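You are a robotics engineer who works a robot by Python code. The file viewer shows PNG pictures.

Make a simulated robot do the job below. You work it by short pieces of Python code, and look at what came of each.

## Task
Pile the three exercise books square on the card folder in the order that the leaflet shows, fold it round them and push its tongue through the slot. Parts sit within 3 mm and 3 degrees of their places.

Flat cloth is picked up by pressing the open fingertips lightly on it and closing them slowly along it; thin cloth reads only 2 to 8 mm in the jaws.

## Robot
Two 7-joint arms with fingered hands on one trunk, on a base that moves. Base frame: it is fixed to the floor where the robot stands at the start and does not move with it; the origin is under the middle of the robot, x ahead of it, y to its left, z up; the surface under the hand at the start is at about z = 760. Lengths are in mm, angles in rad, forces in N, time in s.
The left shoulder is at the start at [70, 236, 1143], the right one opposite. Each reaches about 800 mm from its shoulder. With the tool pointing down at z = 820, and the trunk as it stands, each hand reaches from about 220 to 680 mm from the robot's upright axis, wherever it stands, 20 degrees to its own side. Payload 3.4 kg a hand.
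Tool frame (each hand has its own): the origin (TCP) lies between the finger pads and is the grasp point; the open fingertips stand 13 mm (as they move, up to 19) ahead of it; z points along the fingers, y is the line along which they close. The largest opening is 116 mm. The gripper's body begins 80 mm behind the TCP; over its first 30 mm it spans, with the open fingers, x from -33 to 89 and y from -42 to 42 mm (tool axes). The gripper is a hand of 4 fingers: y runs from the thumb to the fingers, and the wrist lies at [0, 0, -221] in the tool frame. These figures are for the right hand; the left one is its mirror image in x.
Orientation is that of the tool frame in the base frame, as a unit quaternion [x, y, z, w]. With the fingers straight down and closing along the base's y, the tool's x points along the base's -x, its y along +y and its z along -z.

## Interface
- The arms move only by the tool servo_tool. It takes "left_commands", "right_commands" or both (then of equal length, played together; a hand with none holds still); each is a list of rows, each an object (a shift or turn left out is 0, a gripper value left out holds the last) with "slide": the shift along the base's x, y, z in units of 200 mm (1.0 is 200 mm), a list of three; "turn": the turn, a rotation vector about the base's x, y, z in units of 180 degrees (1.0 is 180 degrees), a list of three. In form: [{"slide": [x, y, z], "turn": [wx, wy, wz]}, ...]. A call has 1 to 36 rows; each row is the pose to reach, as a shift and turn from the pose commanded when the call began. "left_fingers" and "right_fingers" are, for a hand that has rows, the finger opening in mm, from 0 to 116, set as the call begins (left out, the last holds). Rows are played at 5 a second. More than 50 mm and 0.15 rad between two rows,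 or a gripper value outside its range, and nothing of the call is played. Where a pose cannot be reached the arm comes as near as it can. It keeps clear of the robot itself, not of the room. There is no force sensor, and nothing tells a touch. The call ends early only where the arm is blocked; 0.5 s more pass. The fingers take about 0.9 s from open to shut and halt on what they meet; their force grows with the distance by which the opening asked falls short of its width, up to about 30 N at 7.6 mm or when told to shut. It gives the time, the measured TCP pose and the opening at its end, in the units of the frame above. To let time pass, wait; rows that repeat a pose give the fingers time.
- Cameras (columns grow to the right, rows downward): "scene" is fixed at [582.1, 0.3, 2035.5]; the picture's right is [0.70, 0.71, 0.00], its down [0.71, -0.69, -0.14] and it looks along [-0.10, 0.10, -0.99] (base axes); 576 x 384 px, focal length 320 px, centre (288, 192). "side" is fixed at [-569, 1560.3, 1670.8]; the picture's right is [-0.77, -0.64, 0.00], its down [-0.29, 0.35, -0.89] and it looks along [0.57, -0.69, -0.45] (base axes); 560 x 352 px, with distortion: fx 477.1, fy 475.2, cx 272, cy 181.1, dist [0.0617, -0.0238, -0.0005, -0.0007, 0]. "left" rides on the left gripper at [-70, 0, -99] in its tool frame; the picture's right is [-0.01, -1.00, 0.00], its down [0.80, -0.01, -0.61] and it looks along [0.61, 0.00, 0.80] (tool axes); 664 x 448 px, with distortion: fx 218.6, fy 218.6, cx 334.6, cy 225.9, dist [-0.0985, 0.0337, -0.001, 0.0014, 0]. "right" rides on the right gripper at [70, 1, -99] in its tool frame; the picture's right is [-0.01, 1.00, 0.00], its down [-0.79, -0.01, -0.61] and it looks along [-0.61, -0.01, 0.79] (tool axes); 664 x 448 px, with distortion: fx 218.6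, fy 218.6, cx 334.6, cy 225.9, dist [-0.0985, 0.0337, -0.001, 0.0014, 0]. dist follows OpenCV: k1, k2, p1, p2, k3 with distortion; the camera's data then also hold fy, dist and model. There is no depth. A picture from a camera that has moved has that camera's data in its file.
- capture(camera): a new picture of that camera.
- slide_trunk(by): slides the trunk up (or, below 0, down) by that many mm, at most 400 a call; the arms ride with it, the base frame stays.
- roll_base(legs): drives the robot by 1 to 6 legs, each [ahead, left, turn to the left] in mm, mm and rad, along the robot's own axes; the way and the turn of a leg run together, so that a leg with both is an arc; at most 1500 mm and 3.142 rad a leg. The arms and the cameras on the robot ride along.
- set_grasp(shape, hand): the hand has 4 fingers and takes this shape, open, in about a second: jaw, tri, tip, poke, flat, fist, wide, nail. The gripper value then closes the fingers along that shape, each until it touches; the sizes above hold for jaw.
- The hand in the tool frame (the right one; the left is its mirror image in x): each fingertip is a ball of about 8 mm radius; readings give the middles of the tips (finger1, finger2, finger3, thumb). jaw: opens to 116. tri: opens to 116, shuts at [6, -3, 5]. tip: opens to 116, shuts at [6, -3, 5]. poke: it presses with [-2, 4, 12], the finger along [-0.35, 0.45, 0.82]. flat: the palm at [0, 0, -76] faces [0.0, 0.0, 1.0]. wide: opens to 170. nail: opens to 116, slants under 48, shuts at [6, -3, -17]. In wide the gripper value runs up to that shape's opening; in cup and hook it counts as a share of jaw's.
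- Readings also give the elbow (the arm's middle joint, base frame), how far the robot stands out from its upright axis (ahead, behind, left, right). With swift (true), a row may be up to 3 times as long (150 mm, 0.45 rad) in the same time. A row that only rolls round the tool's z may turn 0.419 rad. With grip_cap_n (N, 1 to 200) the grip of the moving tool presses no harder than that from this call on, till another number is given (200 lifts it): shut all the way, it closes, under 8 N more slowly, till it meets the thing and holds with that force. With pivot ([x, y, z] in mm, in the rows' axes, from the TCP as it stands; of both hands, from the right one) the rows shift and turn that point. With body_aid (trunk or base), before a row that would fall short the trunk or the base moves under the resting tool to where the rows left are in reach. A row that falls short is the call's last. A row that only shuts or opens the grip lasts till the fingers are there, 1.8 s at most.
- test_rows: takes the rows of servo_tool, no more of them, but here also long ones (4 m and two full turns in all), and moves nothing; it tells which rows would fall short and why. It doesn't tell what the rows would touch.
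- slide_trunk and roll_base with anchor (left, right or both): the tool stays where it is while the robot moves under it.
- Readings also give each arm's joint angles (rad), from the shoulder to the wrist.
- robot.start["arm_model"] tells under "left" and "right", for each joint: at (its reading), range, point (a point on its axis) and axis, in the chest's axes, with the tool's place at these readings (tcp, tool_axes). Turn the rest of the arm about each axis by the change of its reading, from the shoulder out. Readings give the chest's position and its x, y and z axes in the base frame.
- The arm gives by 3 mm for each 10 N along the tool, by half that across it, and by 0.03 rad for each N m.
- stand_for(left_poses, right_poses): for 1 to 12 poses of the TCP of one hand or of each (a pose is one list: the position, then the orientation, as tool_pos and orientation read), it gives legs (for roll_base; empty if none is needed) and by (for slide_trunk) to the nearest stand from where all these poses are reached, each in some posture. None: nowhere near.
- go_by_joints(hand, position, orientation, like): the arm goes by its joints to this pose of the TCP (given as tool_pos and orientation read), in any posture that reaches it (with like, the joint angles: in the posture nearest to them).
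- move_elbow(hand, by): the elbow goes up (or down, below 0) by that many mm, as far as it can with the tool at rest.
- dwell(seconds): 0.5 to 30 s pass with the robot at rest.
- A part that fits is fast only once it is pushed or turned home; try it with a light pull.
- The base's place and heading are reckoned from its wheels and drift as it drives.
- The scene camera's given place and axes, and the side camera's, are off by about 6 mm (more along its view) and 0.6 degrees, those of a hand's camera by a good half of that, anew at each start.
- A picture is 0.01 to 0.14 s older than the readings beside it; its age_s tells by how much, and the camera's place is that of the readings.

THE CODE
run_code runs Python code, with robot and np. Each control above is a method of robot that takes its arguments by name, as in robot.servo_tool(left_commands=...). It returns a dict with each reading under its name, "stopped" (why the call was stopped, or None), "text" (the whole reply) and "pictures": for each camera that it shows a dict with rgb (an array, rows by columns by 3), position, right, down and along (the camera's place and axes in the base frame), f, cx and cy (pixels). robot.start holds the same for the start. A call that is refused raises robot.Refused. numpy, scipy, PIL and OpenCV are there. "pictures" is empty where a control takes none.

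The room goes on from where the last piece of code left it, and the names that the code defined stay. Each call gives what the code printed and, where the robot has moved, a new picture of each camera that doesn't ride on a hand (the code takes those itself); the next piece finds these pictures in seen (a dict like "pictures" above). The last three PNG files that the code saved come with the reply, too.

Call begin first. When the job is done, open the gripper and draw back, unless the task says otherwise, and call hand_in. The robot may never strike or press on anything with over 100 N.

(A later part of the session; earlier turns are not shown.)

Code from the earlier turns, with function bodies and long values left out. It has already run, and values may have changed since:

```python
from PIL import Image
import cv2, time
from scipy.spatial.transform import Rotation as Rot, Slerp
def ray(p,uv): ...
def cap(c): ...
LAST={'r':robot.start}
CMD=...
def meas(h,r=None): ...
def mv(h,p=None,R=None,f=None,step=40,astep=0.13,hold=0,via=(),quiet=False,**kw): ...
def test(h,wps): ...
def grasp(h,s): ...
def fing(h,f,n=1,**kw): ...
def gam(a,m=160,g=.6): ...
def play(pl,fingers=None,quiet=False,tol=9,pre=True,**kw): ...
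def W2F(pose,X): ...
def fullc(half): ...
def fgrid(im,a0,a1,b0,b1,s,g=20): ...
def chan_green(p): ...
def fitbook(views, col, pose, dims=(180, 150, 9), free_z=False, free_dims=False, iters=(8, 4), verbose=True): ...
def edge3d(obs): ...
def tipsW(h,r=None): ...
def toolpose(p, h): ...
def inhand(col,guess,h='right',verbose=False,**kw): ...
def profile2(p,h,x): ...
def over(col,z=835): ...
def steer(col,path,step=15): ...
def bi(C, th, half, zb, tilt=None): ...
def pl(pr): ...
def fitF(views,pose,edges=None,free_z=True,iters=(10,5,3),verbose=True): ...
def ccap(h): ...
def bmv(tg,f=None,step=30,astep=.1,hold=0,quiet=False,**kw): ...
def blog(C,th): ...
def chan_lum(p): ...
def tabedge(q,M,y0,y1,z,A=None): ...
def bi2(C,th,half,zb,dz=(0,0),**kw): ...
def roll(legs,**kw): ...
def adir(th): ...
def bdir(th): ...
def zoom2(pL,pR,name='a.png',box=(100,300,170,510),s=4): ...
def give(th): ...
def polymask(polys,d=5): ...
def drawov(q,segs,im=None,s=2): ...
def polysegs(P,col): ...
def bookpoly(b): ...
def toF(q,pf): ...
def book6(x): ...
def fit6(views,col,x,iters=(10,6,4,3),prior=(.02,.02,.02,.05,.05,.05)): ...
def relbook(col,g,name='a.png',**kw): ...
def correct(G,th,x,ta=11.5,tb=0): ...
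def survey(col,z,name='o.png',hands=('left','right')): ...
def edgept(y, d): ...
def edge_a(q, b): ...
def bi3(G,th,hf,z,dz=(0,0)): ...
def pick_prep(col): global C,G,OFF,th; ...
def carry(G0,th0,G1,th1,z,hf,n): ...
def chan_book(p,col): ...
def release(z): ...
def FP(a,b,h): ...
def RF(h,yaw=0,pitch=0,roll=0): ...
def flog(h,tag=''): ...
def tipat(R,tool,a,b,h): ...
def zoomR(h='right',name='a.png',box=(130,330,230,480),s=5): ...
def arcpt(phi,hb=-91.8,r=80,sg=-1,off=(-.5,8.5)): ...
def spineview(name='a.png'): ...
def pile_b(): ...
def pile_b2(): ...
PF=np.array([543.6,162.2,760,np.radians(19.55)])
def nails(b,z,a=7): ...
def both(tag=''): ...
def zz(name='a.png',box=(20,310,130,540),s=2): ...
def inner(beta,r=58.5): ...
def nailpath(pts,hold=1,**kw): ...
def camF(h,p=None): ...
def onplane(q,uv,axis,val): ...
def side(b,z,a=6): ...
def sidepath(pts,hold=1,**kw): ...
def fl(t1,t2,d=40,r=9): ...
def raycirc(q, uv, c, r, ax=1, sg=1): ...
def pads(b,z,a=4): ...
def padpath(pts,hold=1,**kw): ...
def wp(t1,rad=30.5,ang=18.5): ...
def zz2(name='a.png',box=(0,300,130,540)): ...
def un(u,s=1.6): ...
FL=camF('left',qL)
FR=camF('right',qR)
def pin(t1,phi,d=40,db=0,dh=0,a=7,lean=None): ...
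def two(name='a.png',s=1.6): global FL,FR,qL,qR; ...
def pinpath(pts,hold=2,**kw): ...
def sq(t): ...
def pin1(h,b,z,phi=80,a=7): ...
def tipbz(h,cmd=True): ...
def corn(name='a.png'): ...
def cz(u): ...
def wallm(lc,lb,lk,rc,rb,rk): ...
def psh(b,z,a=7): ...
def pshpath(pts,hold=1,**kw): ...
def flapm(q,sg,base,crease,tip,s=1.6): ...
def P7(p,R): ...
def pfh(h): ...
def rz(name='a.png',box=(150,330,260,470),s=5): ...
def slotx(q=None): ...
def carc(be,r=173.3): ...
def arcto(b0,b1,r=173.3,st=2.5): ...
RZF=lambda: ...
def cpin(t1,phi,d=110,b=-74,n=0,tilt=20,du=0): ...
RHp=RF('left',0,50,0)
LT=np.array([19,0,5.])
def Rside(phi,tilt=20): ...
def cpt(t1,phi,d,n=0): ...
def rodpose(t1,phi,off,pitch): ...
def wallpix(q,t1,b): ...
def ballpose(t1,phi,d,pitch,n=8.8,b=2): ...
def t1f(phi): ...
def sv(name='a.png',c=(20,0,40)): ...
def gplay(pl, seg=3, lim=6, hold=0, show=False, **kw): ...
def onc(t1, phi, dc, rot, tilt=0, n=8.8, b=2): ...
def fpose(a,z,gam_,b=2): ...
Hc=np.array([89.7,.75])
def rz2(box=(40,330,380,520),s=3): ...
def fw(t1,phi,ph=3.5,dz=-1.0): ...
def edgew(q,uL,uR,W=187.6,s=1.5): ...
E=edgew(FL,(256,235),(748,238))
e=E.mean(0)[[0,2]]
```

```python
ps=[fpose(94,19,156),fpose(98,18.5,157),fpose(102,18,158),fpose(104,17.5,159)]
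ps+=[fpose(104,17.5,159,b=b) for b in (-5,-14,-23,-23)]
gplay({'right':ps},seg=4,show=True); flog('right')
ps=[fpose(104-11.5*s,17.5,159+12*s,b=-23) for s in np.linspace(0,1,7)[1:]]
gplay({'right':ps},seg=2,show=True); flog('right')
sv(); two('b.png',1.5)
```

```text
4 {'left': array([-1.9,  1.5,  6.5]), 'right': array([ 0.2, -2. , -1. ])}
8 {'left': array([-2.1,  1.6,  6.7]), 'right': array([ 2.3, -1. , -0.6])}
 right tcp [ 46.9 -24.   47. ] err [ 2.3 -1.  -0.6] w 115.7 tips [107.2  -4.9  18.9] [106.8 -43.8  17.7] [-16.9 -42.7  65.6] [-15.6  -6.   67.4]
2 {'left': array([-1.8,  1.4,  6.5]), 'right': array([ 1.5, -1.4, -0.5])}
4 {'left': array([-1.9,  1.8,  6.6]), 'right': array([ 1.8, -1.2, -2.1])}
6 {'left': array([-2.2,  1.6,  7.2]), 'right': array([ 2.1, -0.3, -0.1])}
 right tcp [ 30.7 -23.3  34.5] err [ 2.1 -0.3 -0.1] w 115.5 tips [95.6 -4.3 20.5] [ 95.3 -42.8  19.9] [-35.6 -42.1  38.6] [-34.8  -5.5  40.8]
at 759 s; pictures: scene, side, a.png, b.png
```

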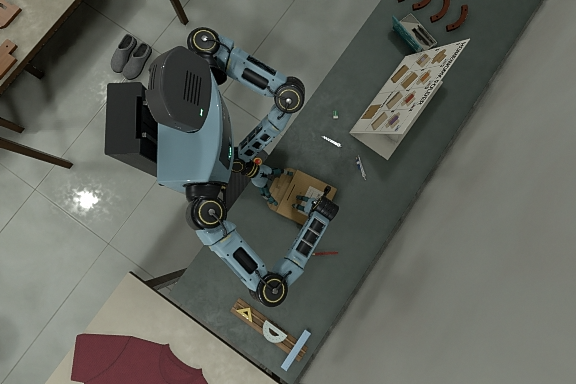

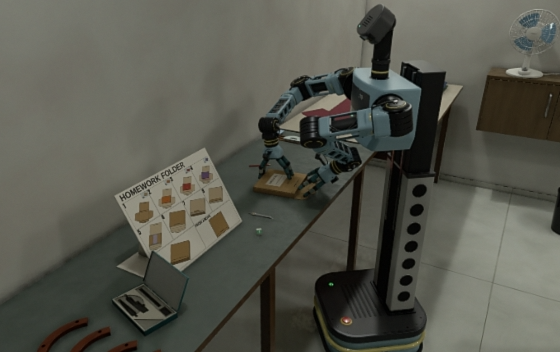

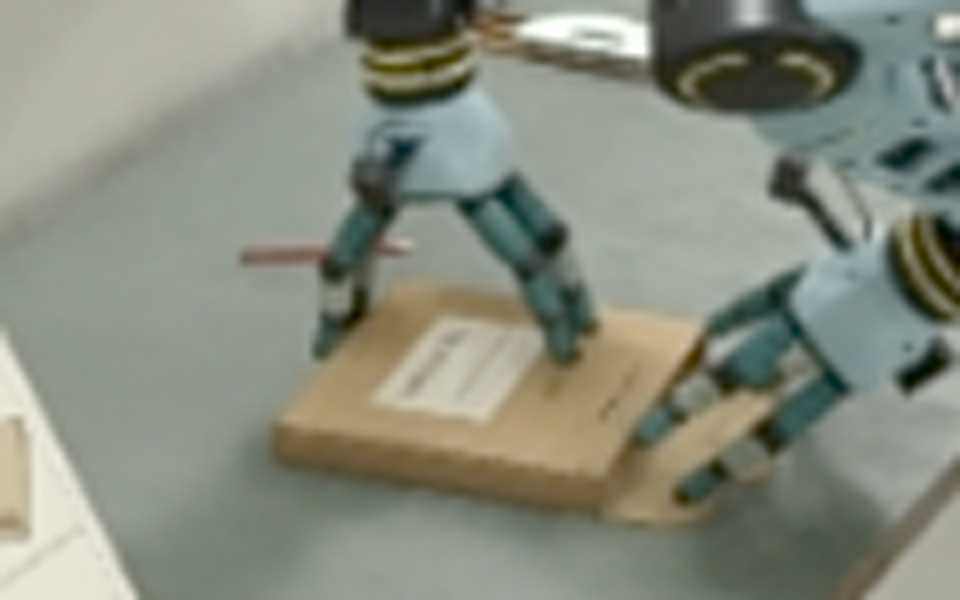

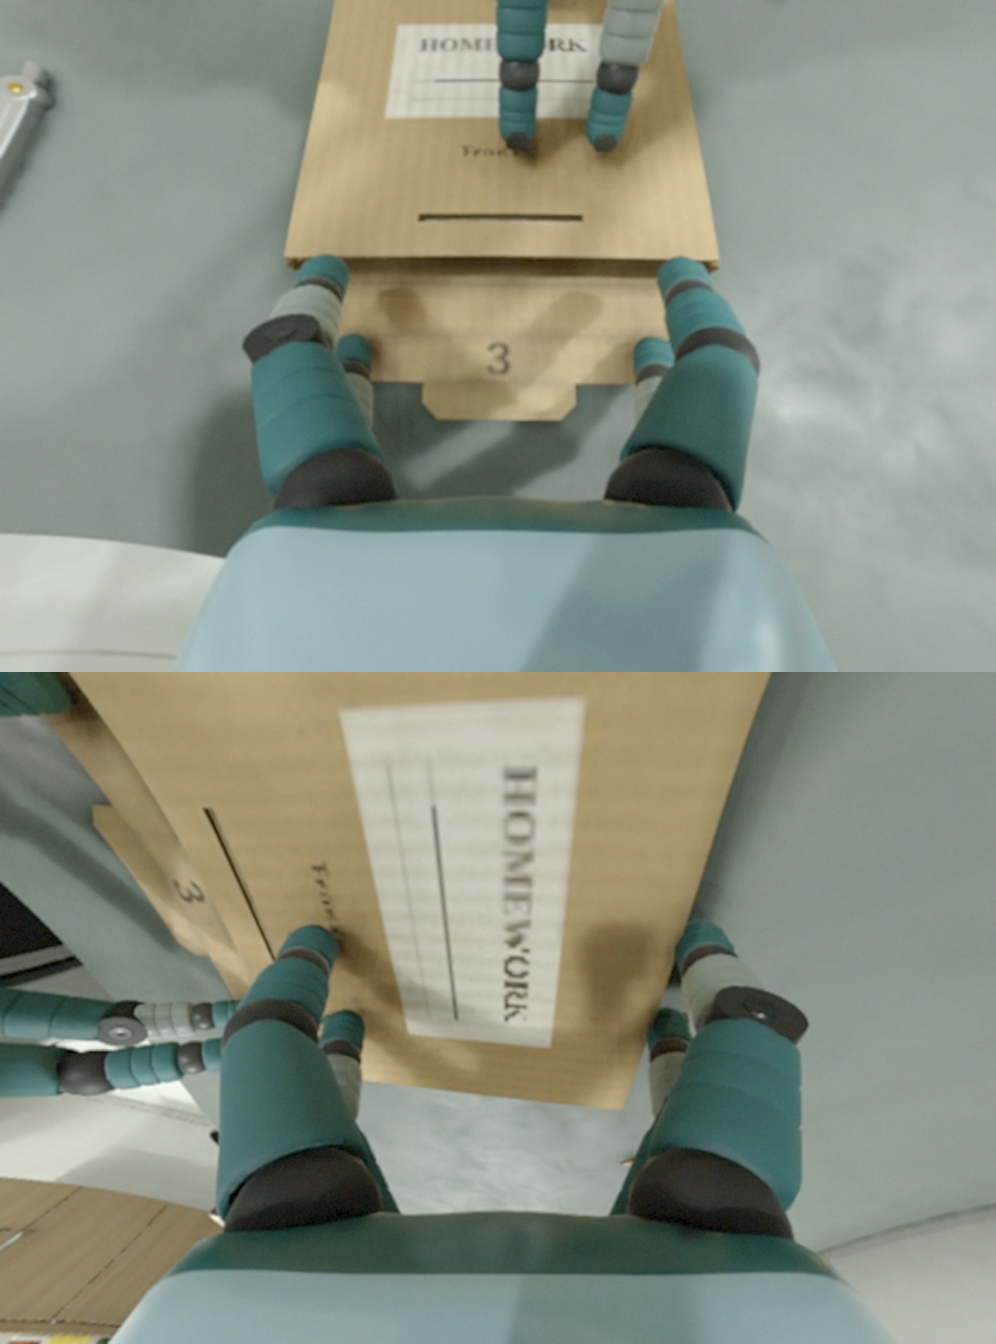

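```python
E=edgew(FL,(284,257),(717,260)); print(E, edgew(FL,(419,217),(583,218),71))
print('tongue',onplane(FL,[un(u,1.5) for u in [(438,419),(559,421)]],2,1.5))
def RLn(rho,hd=-90):
    # left hand, closing along a, wrist leaning toward the robot by rho
    return RF('left',0,rho,0)*Rot.from_euler('z',-hd,degrees=True)
R=RLn(10); print((RLn(0)*RF('left',-90,0,0).inv()).magnitude(), W2F([0,0,0,PF[3]],R.apply([0,1,0])))
NO=np.array([0,-13.5,-17.])
R45=RF('left',0,30,0)*Rot.from_euler('z',45,degrees=True)
test('left',[(tipat(RHp,LT,-130,0,25),RHp),(FP(-145,10,50),R45),(tipat(RLn(8),NO,-160,0,30),RLn(8)),(tipat(RLn(8),NO,-160,0,6),RLn(8)),(tipat(RLn(20),NO,-137,0,24),RLn(20)),(tipat(RLn(25),NO,-124,0,19),RLn(25)),(tipat(RLn(8),NO,-145,73,30),RLn(8)),(tipat(RLn(25),NO,-104,73,30),RLn(25)),(FP(-100,50,38),RLn(-12))])
print(LAST['r']['left_joint angles'])
```

```text
[[-86.3  94.   22.6]
 [-86.5 -93.6  22.6]] [[-68.2  35.1  23.1]
 [-68.3 -35.9  23.1]]
tongue [[-153.5   26.5    1.5]
 [-153.8  -26.5    1.5]]
0.0 [1.  0.  0.2]
left hand would fall short: row 2, 3 (row 2: the arm would meet the robot's body; short by 13.0 mm and 0.454 rad; another posture of the arm reaches the last pose; with body_aid the robot looks for a place from which the rows are in reach)
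left fingertips at the last pose, as now bent (base frame): [[499.0, 177.0, 783.0], [486.0, 212.0, 783.0], [365.0, 168.0, 811.0], [378.0, 133.0, 812.0]]
[1.365, -0.344, -2.382, 1.974, -2.854, 1.536, 0.731]
at 759 s; pictures: scene, side
```

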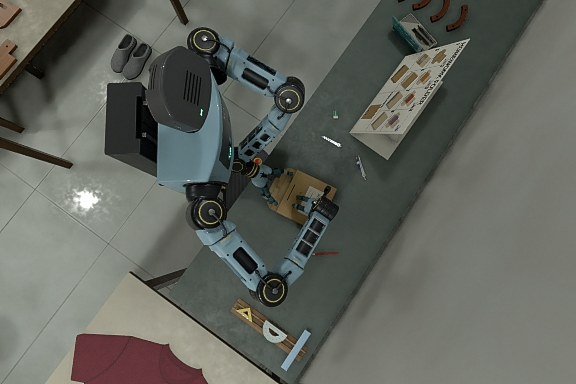

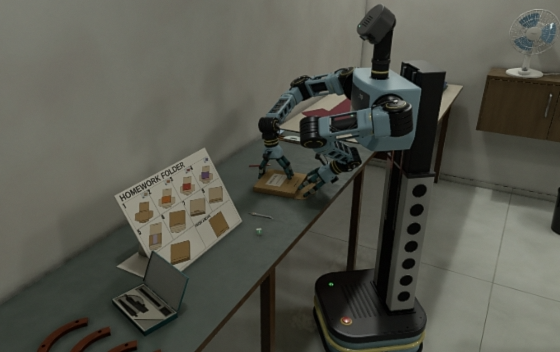

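```python
ps=[fpose(92.5,17.5,g,b=-23) for g in (173,174.5,175.5,176.5,177.5,178.5)]
gplay({'right':ps},seg=2,show=True,lim=8); flog('right')
print((meas('right')[1]*CMD['right'][1].inv()).as_rotvec())
two('b.png',1.5)
```

```text
2 {'left': array([-2. ,  1.8,  7.1]), 'right': array([ 2.9, -1.5, -1.6])}
4 {'left': array([-1.9,  1.7,  7. ]), 'right': array([ 1.8, -1.3,  0.7])}
6 {'left': array([-2.1,  1.8,  7.1]), 'right': array([ 1.6, -1.4,  3.9])}
 right tcp [ 28.8 -24.4  29.9] err [ 1.6 -1.4  3.9] w 116.1 tips [94.7 -5.4 21.9] [ 94.5 -43.9  21.2] [-38.9 -43.1  30.5] [-38.4  -6.3  29.2]
[ 0.  0. -0.]
at 763 s; pictures: scene, side, b.png
```

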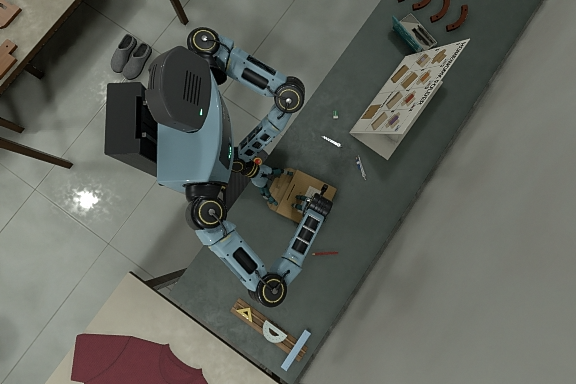

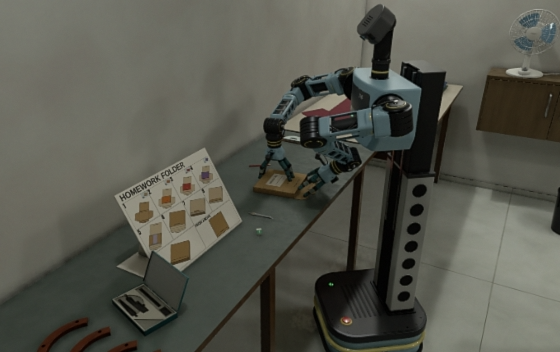

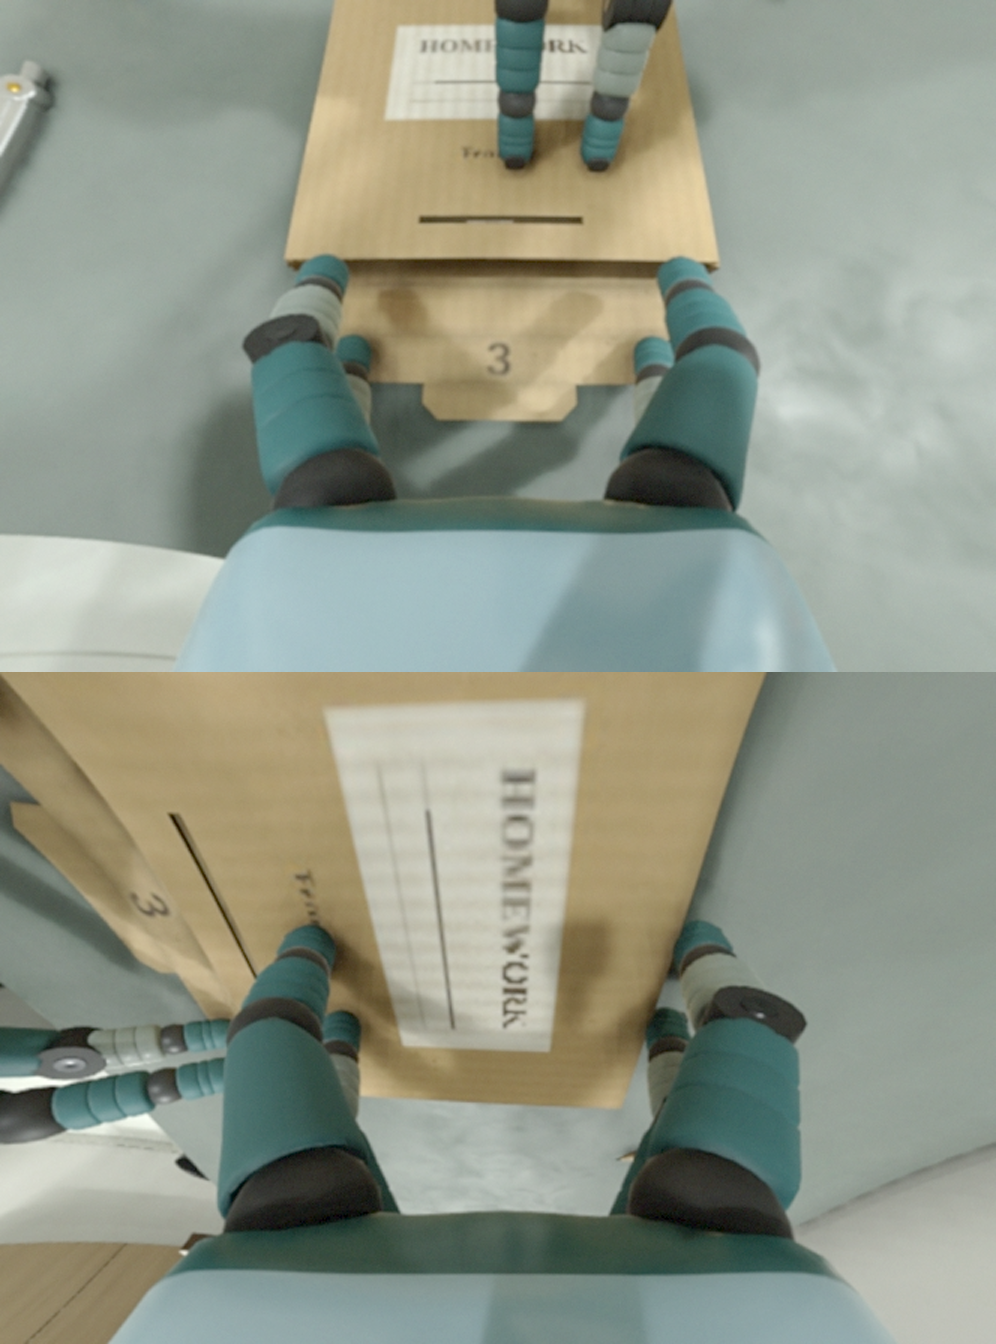

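```python
mv('right',CMD['right'][0]+[0,0,-1.5],quiet=True)
mv('left',tipat(RHp,LT,-124,-2,16),RHp,step=5,quiet=True)
def RLg(pitch,yaw): return RF('left',0,pitch,0)*Rot.from_euler('z',-yaw,degrees=True)
way=[(tipat(RHp,LT,-124,10,25),RHp),(FP(-118,30,52),RLg(25,-15)),(FP(-122,50,60),RLg(8,-45)),(FP(-135,60,65),RLg(5,-70)),(FP(-140,50,70),RLg(5,-90))]
test('left',way)
```

```text
every row is in reach
left fingertips at the last pose, as now bent (base frame): [[465.0, 164.0, 835.0], [451.0, 199.0, 834.0], [328.0, 154.0, 823.0], [341.0, 119.0, 824.0]]
at 765 s; pictures: scene, side
```

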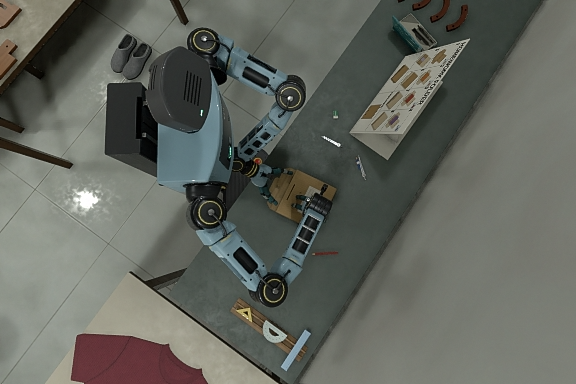

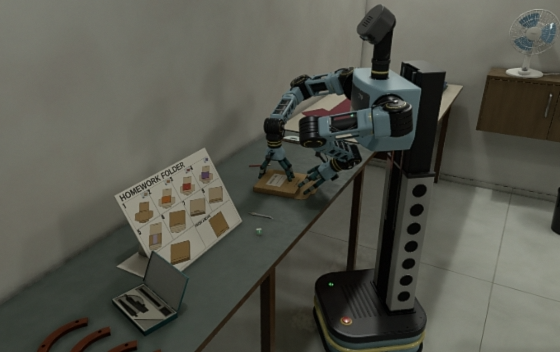

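```python
mv('left',way[-1][0],way[-1][1],via=way[:-1],step=25,quiet=True)
grasp('left','nail'); r=fing('left',14,4)
TW=np.array(r['left_fingertips']); NO=np.array([0,TW[2:,1].mean(),TW[2:,2].mean()]); print(NO)
test('left',[(tipat(RLn(8),NO,-162,10,50),RLn(8)),(tipat(RLn(8),NO,-162,0,25),RLn(8)),(tipat(RLn(8),NO,-160,0,6),RLn(8)),(tipat(RLn(15),NO,-137,0,24),RLn(15)),(tipat(RLn(20),NO,-124,0,19),RLn(20))])
both(); two('b.png',1.5); print(LAST['r']['left_joint angles'])
```

```text
left nail 115.3 [[-18.7, 65.9, 4.1], [19.3, 65.3, 5.6], [18.9, -65.8, 4.7], [-19.7, -65.7, 3.6]]
left f 14 -> 14.0 [[-18.7, 13.8, -17.5], [19.3, 13.8, -16.8], [18.9, -15.2, -17.0], [-19.2, -15.5, -17.7]]
[  0.  -15.3 -17.4]
every row is in reach
left fingertips at the last pose, as now bent (base frame): [[461.0, 109.0, 793.0], [448.0, 145.0, 793.0], [422.0, 136.0, 783.0], [435.0, 100.0, 784.0]]
 left tcp [-141.5   51.7   73.2] err [-1.5  1.7  3.2] w 14.0 tips [-129.1   33.1   91.8] [-129.2   71.1   91. ] [-158.1   70.6   88.8] [-158.3   32.5   89.7]
 right tcp [ 28.  -23.9  29.4] err [ 0.9 -0.9  4.9] w 115.7 tips [93.4 -5.  20.3] [ 94.1 -42.4  20.2] [-38.5 -42.5  28.2] [-38.7  -4.7  29.3]
[1.827, -0.077, -2.115, 2.016, -1.665, 0.949, -1.559]
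at 772 s; pictures: scene, side, b.png
```

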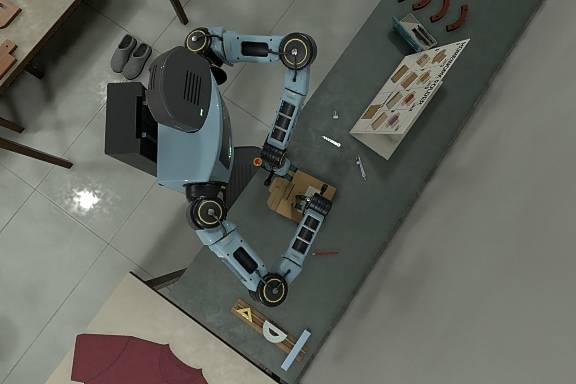

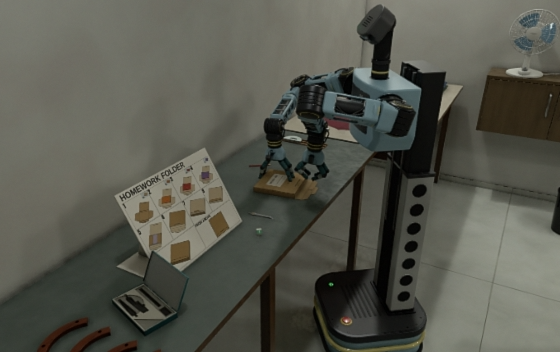

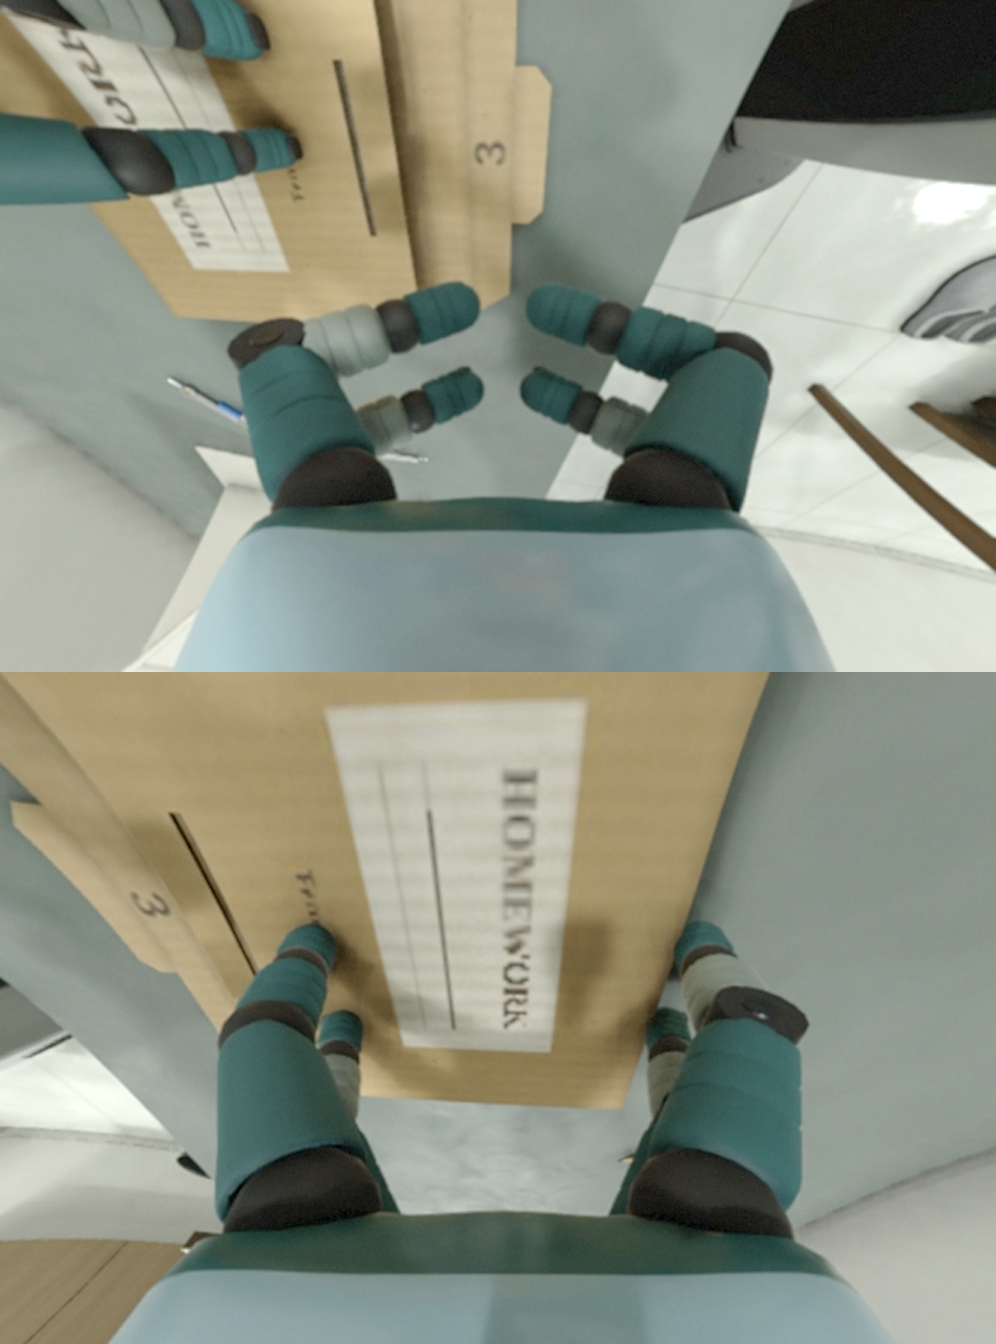

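```python
R6=RLn(6)
mv('left',tipat(R6,NO,-160,-1,25),R6,via=[(tipat(R6,NO,-160,8,55),R6)],step=20,quiet=True,hold=1); flog('left')
for z in (14,10,7,4.5):
    play({'left':[(tipat(R6,NO,-160,-1,z),R6)]*2},quiet=True); flog('left',z)
def lz(box=(110,330,230,450),s=4):
    q=cap('left'); return cv2.resize(gam(q['rgb'])[box[0]:box[1],box[2]:box[3]],None,fx=s,fy=s,interpolation=cv2.INTER_CUBIC)
two('b.png',1.5)
```

```text
left tcp [-146.1    1.5   13.6] err [-3.2  2.5  4.3] w 14.0 tips [-133.3  -16.9   31.6] [-134.1   20.9   31.6] [-163.    20.4   28.9] [-163.2  -17.7   29.7]
14 left tcp [-146.4    1.1    3.3] err [-3.5  2.1  5. ] w 14.0 tips [-133.5  -17.3   21.3] [-134.4   20.5   21.3] [-163.3   20.    18.6] [-163.5  -18.1   19.4]
10 left tcp [-145.1    0.8   -3.2] err [-2.2  1.8  2.5] w 14.0 tips [-132.3  -17.6   14.8] [-133.1   20.2   14.8] [-162.    19.7   12.1] [-162.2  -18.4   12.9]
7 left tcp [-144.5    2.    -4.5] err [-1.6  3.   4.2] w 14.0 tips [-131.7  -16.3   13.6] [-132.5   21.5   13.5] [-161.4   21.    10.8] [-161.7  -17.1   11.7]
4.5 left tcp [-143.5    1.3   -7. ] err [-0.6  2.3  4.2] w 14.0 tips [-130.7  -17.1   11. ] [-131.5   20.7   11. ] [-160.4   20.2    8.3] [-160.7  -17.9    9.1]
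at 777 s; pictures: scene, side, b.png
```

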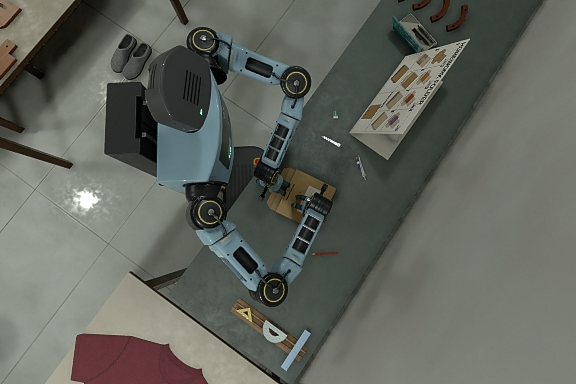

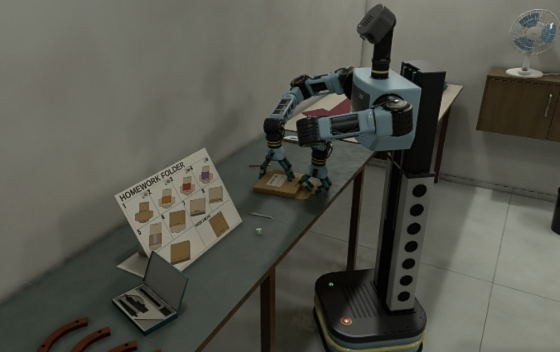

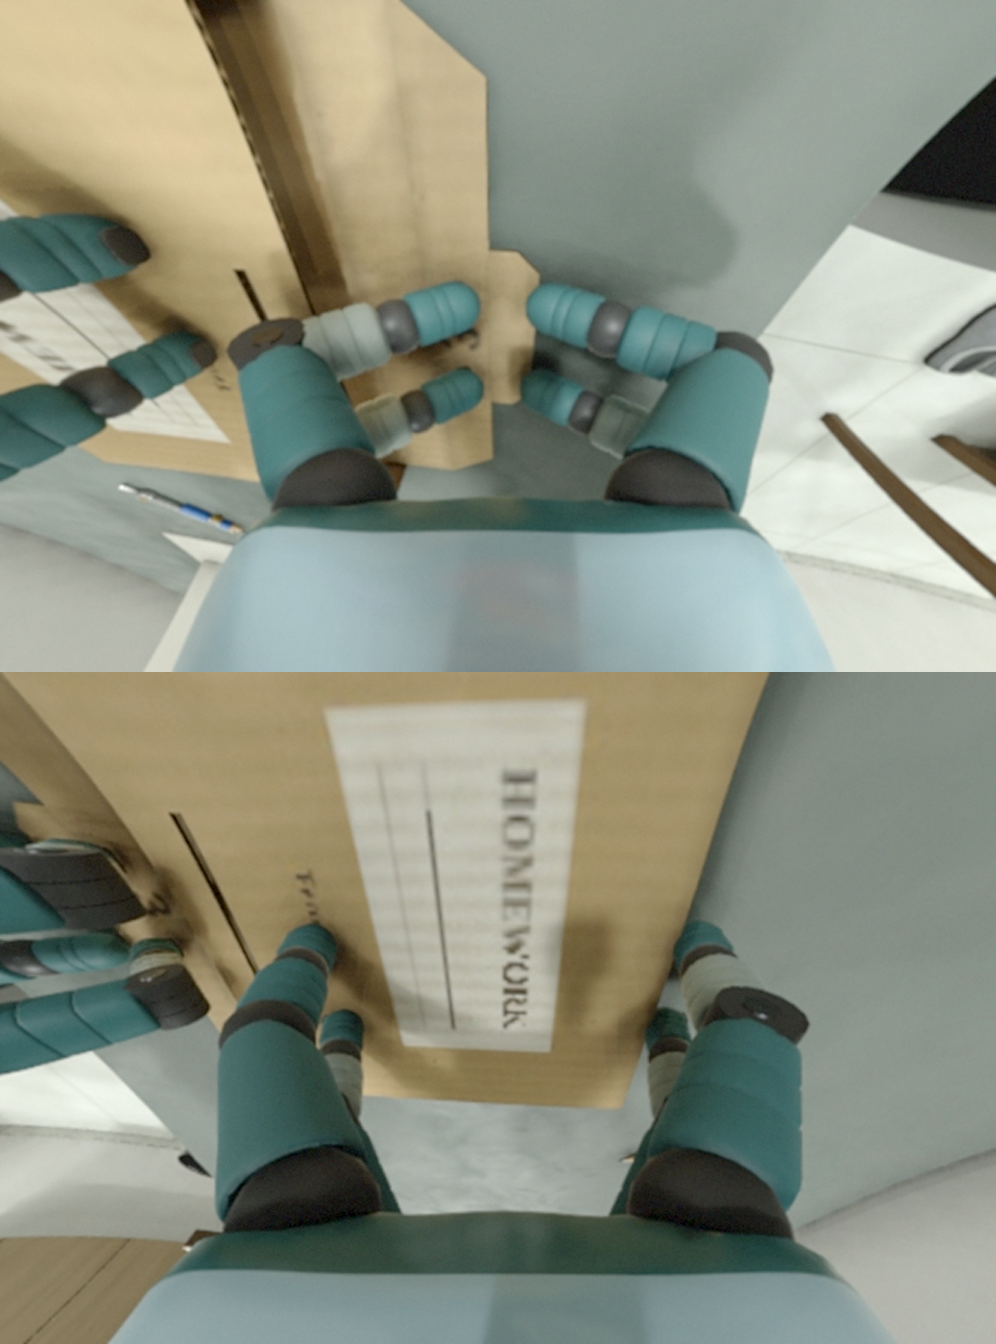

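```python
def edgex(rows=(90,150),cols=(290,380),q=None):
    q=q if q is not None else cap('left'); im=np.asarray(q['rgb']).astype(float)
    w=(im[...,0]-im[...,2])[rows[0]:rows[1]].mean(0); xs=np.arange(*cols); p=w[xs]
    th=(np.median(p[:8])+np.median(p[-8:]))/2; i=np.where(p[:-1]>th)[0][-1]
    return xs[i]+(p[i]-th)/(p[i]-p[i+1])
def tipsO():
    T=W2F(PF,tipsW('left')); return T[2:].mean(0)
for a in (-160,-157,-155,-153.5,-152,-150.5):
    play({'left':[(tipat(R6,NO,a,-1.5,2.5),R6)]*2},quiet=True)
    print(a,'edge px %.1f'%edgex(),tipsO(),LAST['r']['left_gripper_width'],'R',W2F(PF,meas('right')[0]))
Image.fromarray(lz()).save('a.png')
```

```text
-160 edge px 323.5 [-161.3    0.5    9.1] 14.4 R [ 26.6 -24.   29.9]
-157 edge px 328.9 [-160.5   -0.7    8.9] 15.0 R [ 26.7 -24.1  30. ]
-155 edge px 329.2 [-160.3   -0.8    9.2] 14.2 R [ 25.6 -22.6  29.3]
!! None time: 781.2
left_tool_pos: [411.9, 109.8, 753.8]
left_orientation: [0.572, 0.819, 0.038, 0.03]
left_gripper_width: 14.1
left_shape: nail
left_fingertips: [[-19.2, 14.3, -17.9], [19.5, 15.4, -17.4], [18.2, -16.2, -17.2], [-19.2, -16.5, -16.4]]
left_joint angles: [1.405, -0.195, -2.122, 1.745, -1.955,
left t=781.2 pos [411.9 109.8 753.8] err [-6.2 -1.1  7. ] aerr(deg) [-0.5  0.3  0.1] w 14.1 J [1.4, -0.2, -2.12, 1.74, -1.96, 1.1, -1.53] stop: None
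Traceback (most recent call last):
  File "code168", line 10, in <module>
    play({'left':[(tipat(R6,NO,a,-1.5,2.5),R6)]*2},quiet=True)
    ~~~~^^^^^^^^^^^^^^^^^^^^^^^^^^^^^^^^^^^^^^^^^^^^^^^^^^^^^^
  File "code18", line 24, in play
    raise RuntimeError('stopped')
RuntimeError: stopped
at 781 s; pictures: scene, side
```

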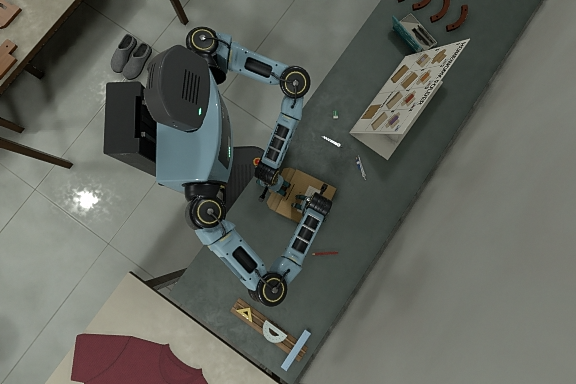

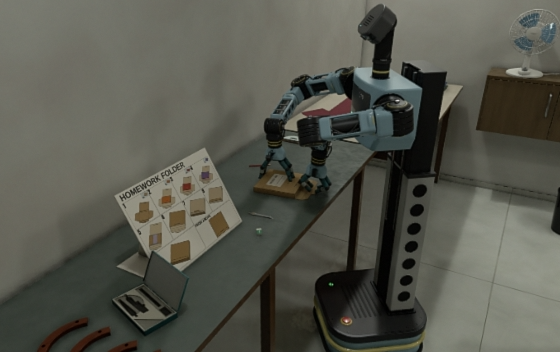

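```python
CMD['left']=(tipat(R6,NO,-153.5,-1.5,2.5),R6)
play({'left':[(tipat(R6,NO,-154.8,-1.5,3.5),R6)]*2},quiet=True,tol=14)
print('edge px %.1f'%edgex(),tipsO()); both()
two('b.png',1.5); Image.fromarray(lz()).save('a.png')
print(onplane(FL,[un((492,150),1.5),un((492,250),1.5),un((492,430),1.5)],2,1.5))
```

```text
edge px 326.8 [-159.2   -0.6    9.1]
 left tcp [-143.1   -0.3   -6.3] err [-5.3  1.2  5.9] w 13.5 tips [-130.5  -19.5   12.9] [-129.4   19.2   12.4] [-159.5   18.7    9.4] [-158.8  -19.9    8.9]
 right tcp [ 26.8 -22.7  28.9] err [-0.4  0.3  4.4] w 116.0 tips [92.9 -3.1 20.3] [ 91.7 -41.4  19.6] [-39.3 -42.2  27.8] [-38.9  -4.2  29.1]
[[-141.2  -60.2    1.5]
 [-140.9  -32.6    1.5]
 [-139.8   56.     1.5]]
at 782 s; pictures: scene, side, b.png, a.png
```

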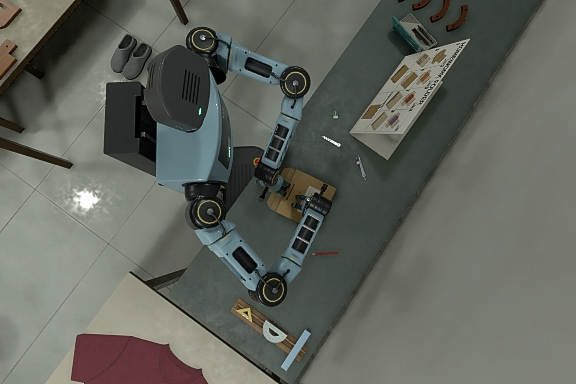

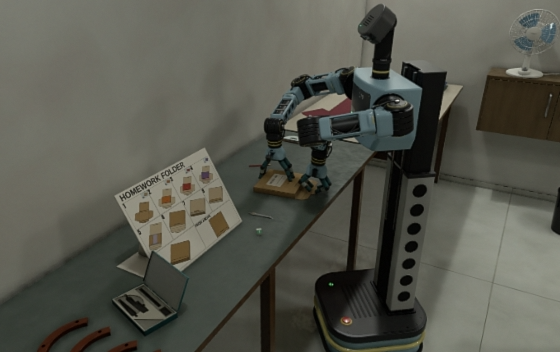

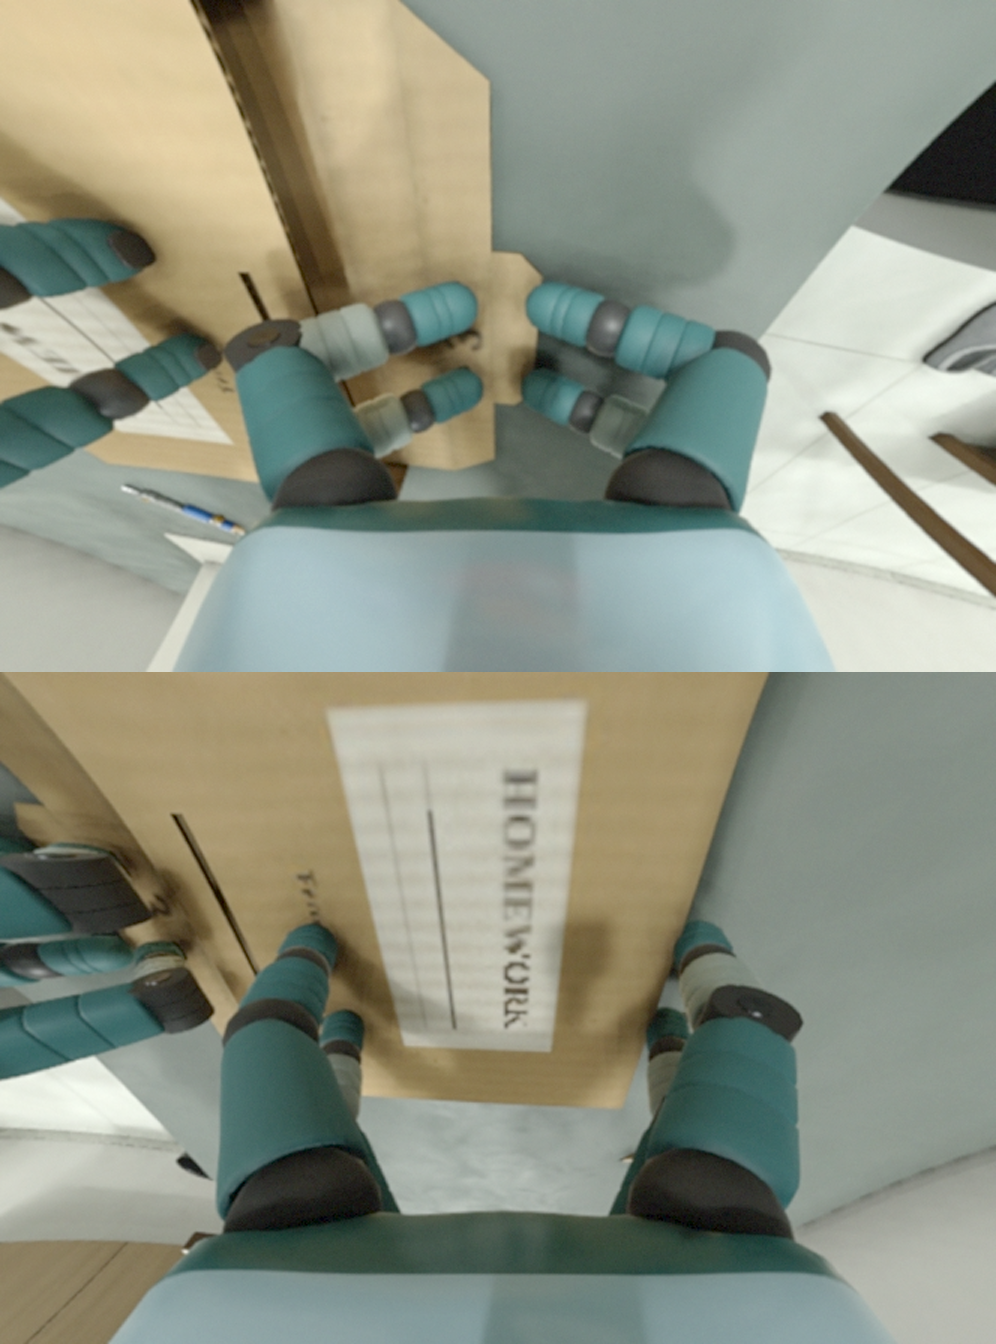

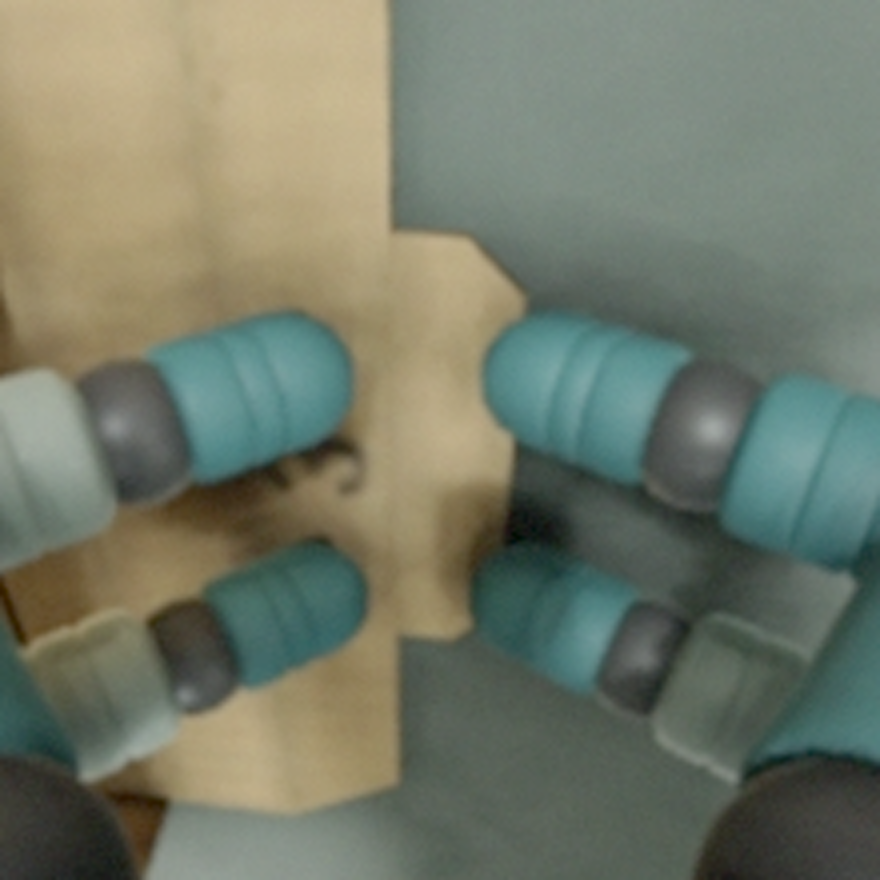

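```python
T=W2F(PF,tipsW('left'))
print(T)
pts=[(455,305),(395,326),(345,340),(268,347),(552,305),(608,327),(740,358)]
print(onplane(FL,[un(u,1.5) for u in pts],1,T[0,1]))
print('cover edge',onplane(FL,[un(u,1.5) for u in [(203,0),(298,300)]],2,23.5),'slot',onplane(FL,[un((244,273),1.5)],2,23.5))
sv('a.png',(-100,0,30))
```

```text
[[-130.5  -19.5   12.9]
 [-129.4   19.2   12.4]
 [-159.5   18.7    9.4]
 [-158.8  -19.9    8.9]]
[[-131.   -19.5   13.3]
 [-116.7  -19.5   26. ]
 [-105.6  -19.5   33.7]
 [ -86.   -19.5   38.9]
 [-160.3  -19.5   10. ]
 [-175.7  -19.5   19.8]
 [-208.   -19.5   29.8]]
cover edge [[-93.5 -85.3  23.5]
 [-87.  -24.7  23.5]] slot [[-72.9 -32.7  23.5]]
at 782 s; pictures: a.png
```

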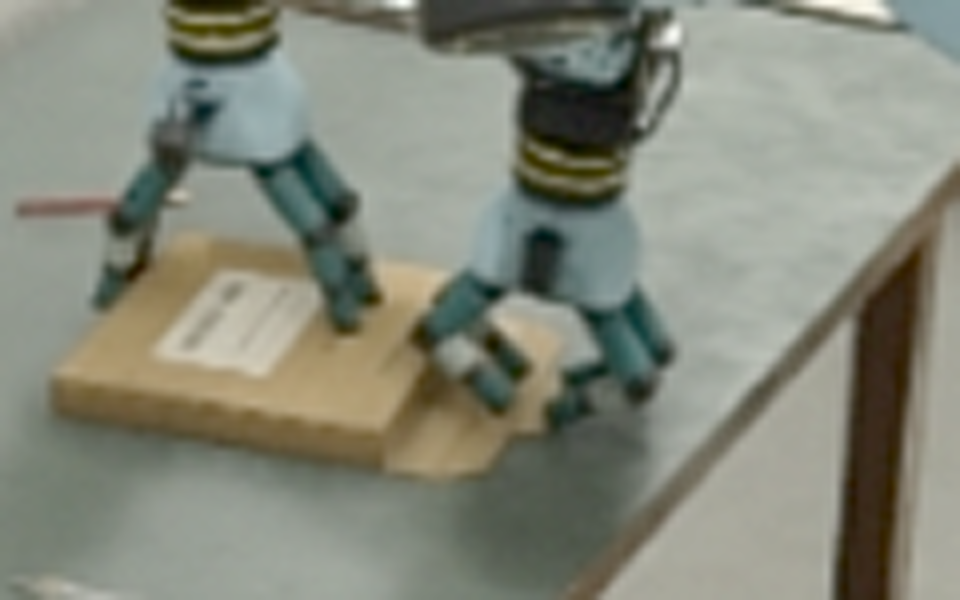

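```python
NN=NO+R6.inv().apply(RZF().apply([2.5,0,-8.3]))
def narc(c,L,be,rho,b,pre=2.4):
    R=RLn(rho); t=np.radians(be)
    return (tipat(R,NN,c[0]-(L-pre)*np.cos(t),b,c[1]+(L-pre)*np.sin(t)),R)
cT=(-157.3+2.5+16,5.2-8.3)
ims=[]
for bs in ((0,5,10,16,22),(29,36,43,50),(58,66,74,82,90)):
    play({'left':[narc(cT,16,b,6,-1.5) for b in bs+(bs[-1],)]},quiet=True,tol=14)
    flog('left',bs[-1]); ims.append(lz(s=3))
Image.fromarray(np.hstack(ims)).save('a.png'); flog('right')
two('b.png',1.5)
```

```text
22 left tcp [-141.2   -0.2   -1. ] err [-4.4  1.3  4.4] w 13.5 tips [-128.7  -19.2   18.3] [-127.6   19.5   17.7] [-157.7   18.9   14.6] [-157.   -19.7   14.2]
50 left tcp [-135.2    1.1    6.4] err [-2.2  2.6  6.4] w 13.0 tips [-122.6  -18.    25.7] [-121.6   20.7   25.2] [-149.4   20.7   24.8] [-149.2  -17.7   25.2]
90 left tcp [-124.8    0.2    7.1] err [-0.5  1.7  4. ] w 13.9 tips [-112.3  -18.9   26.4] [-111.2   19.8   25.9] [-141.    19.4   22.6] [-141.7  -17.3   22.2]
 right tcp [ 27.6 -22.4  29.5] err [0.5 0.6 5. ] w 115.5 tips [93.8 -2.9 21. ] [ 92.5 -41.2  20.4] [-38.2 -41.4  29.8] [-38.5  -3.6  30.4]
at 788 s; pictures: scene, side, a.png, b.png
```

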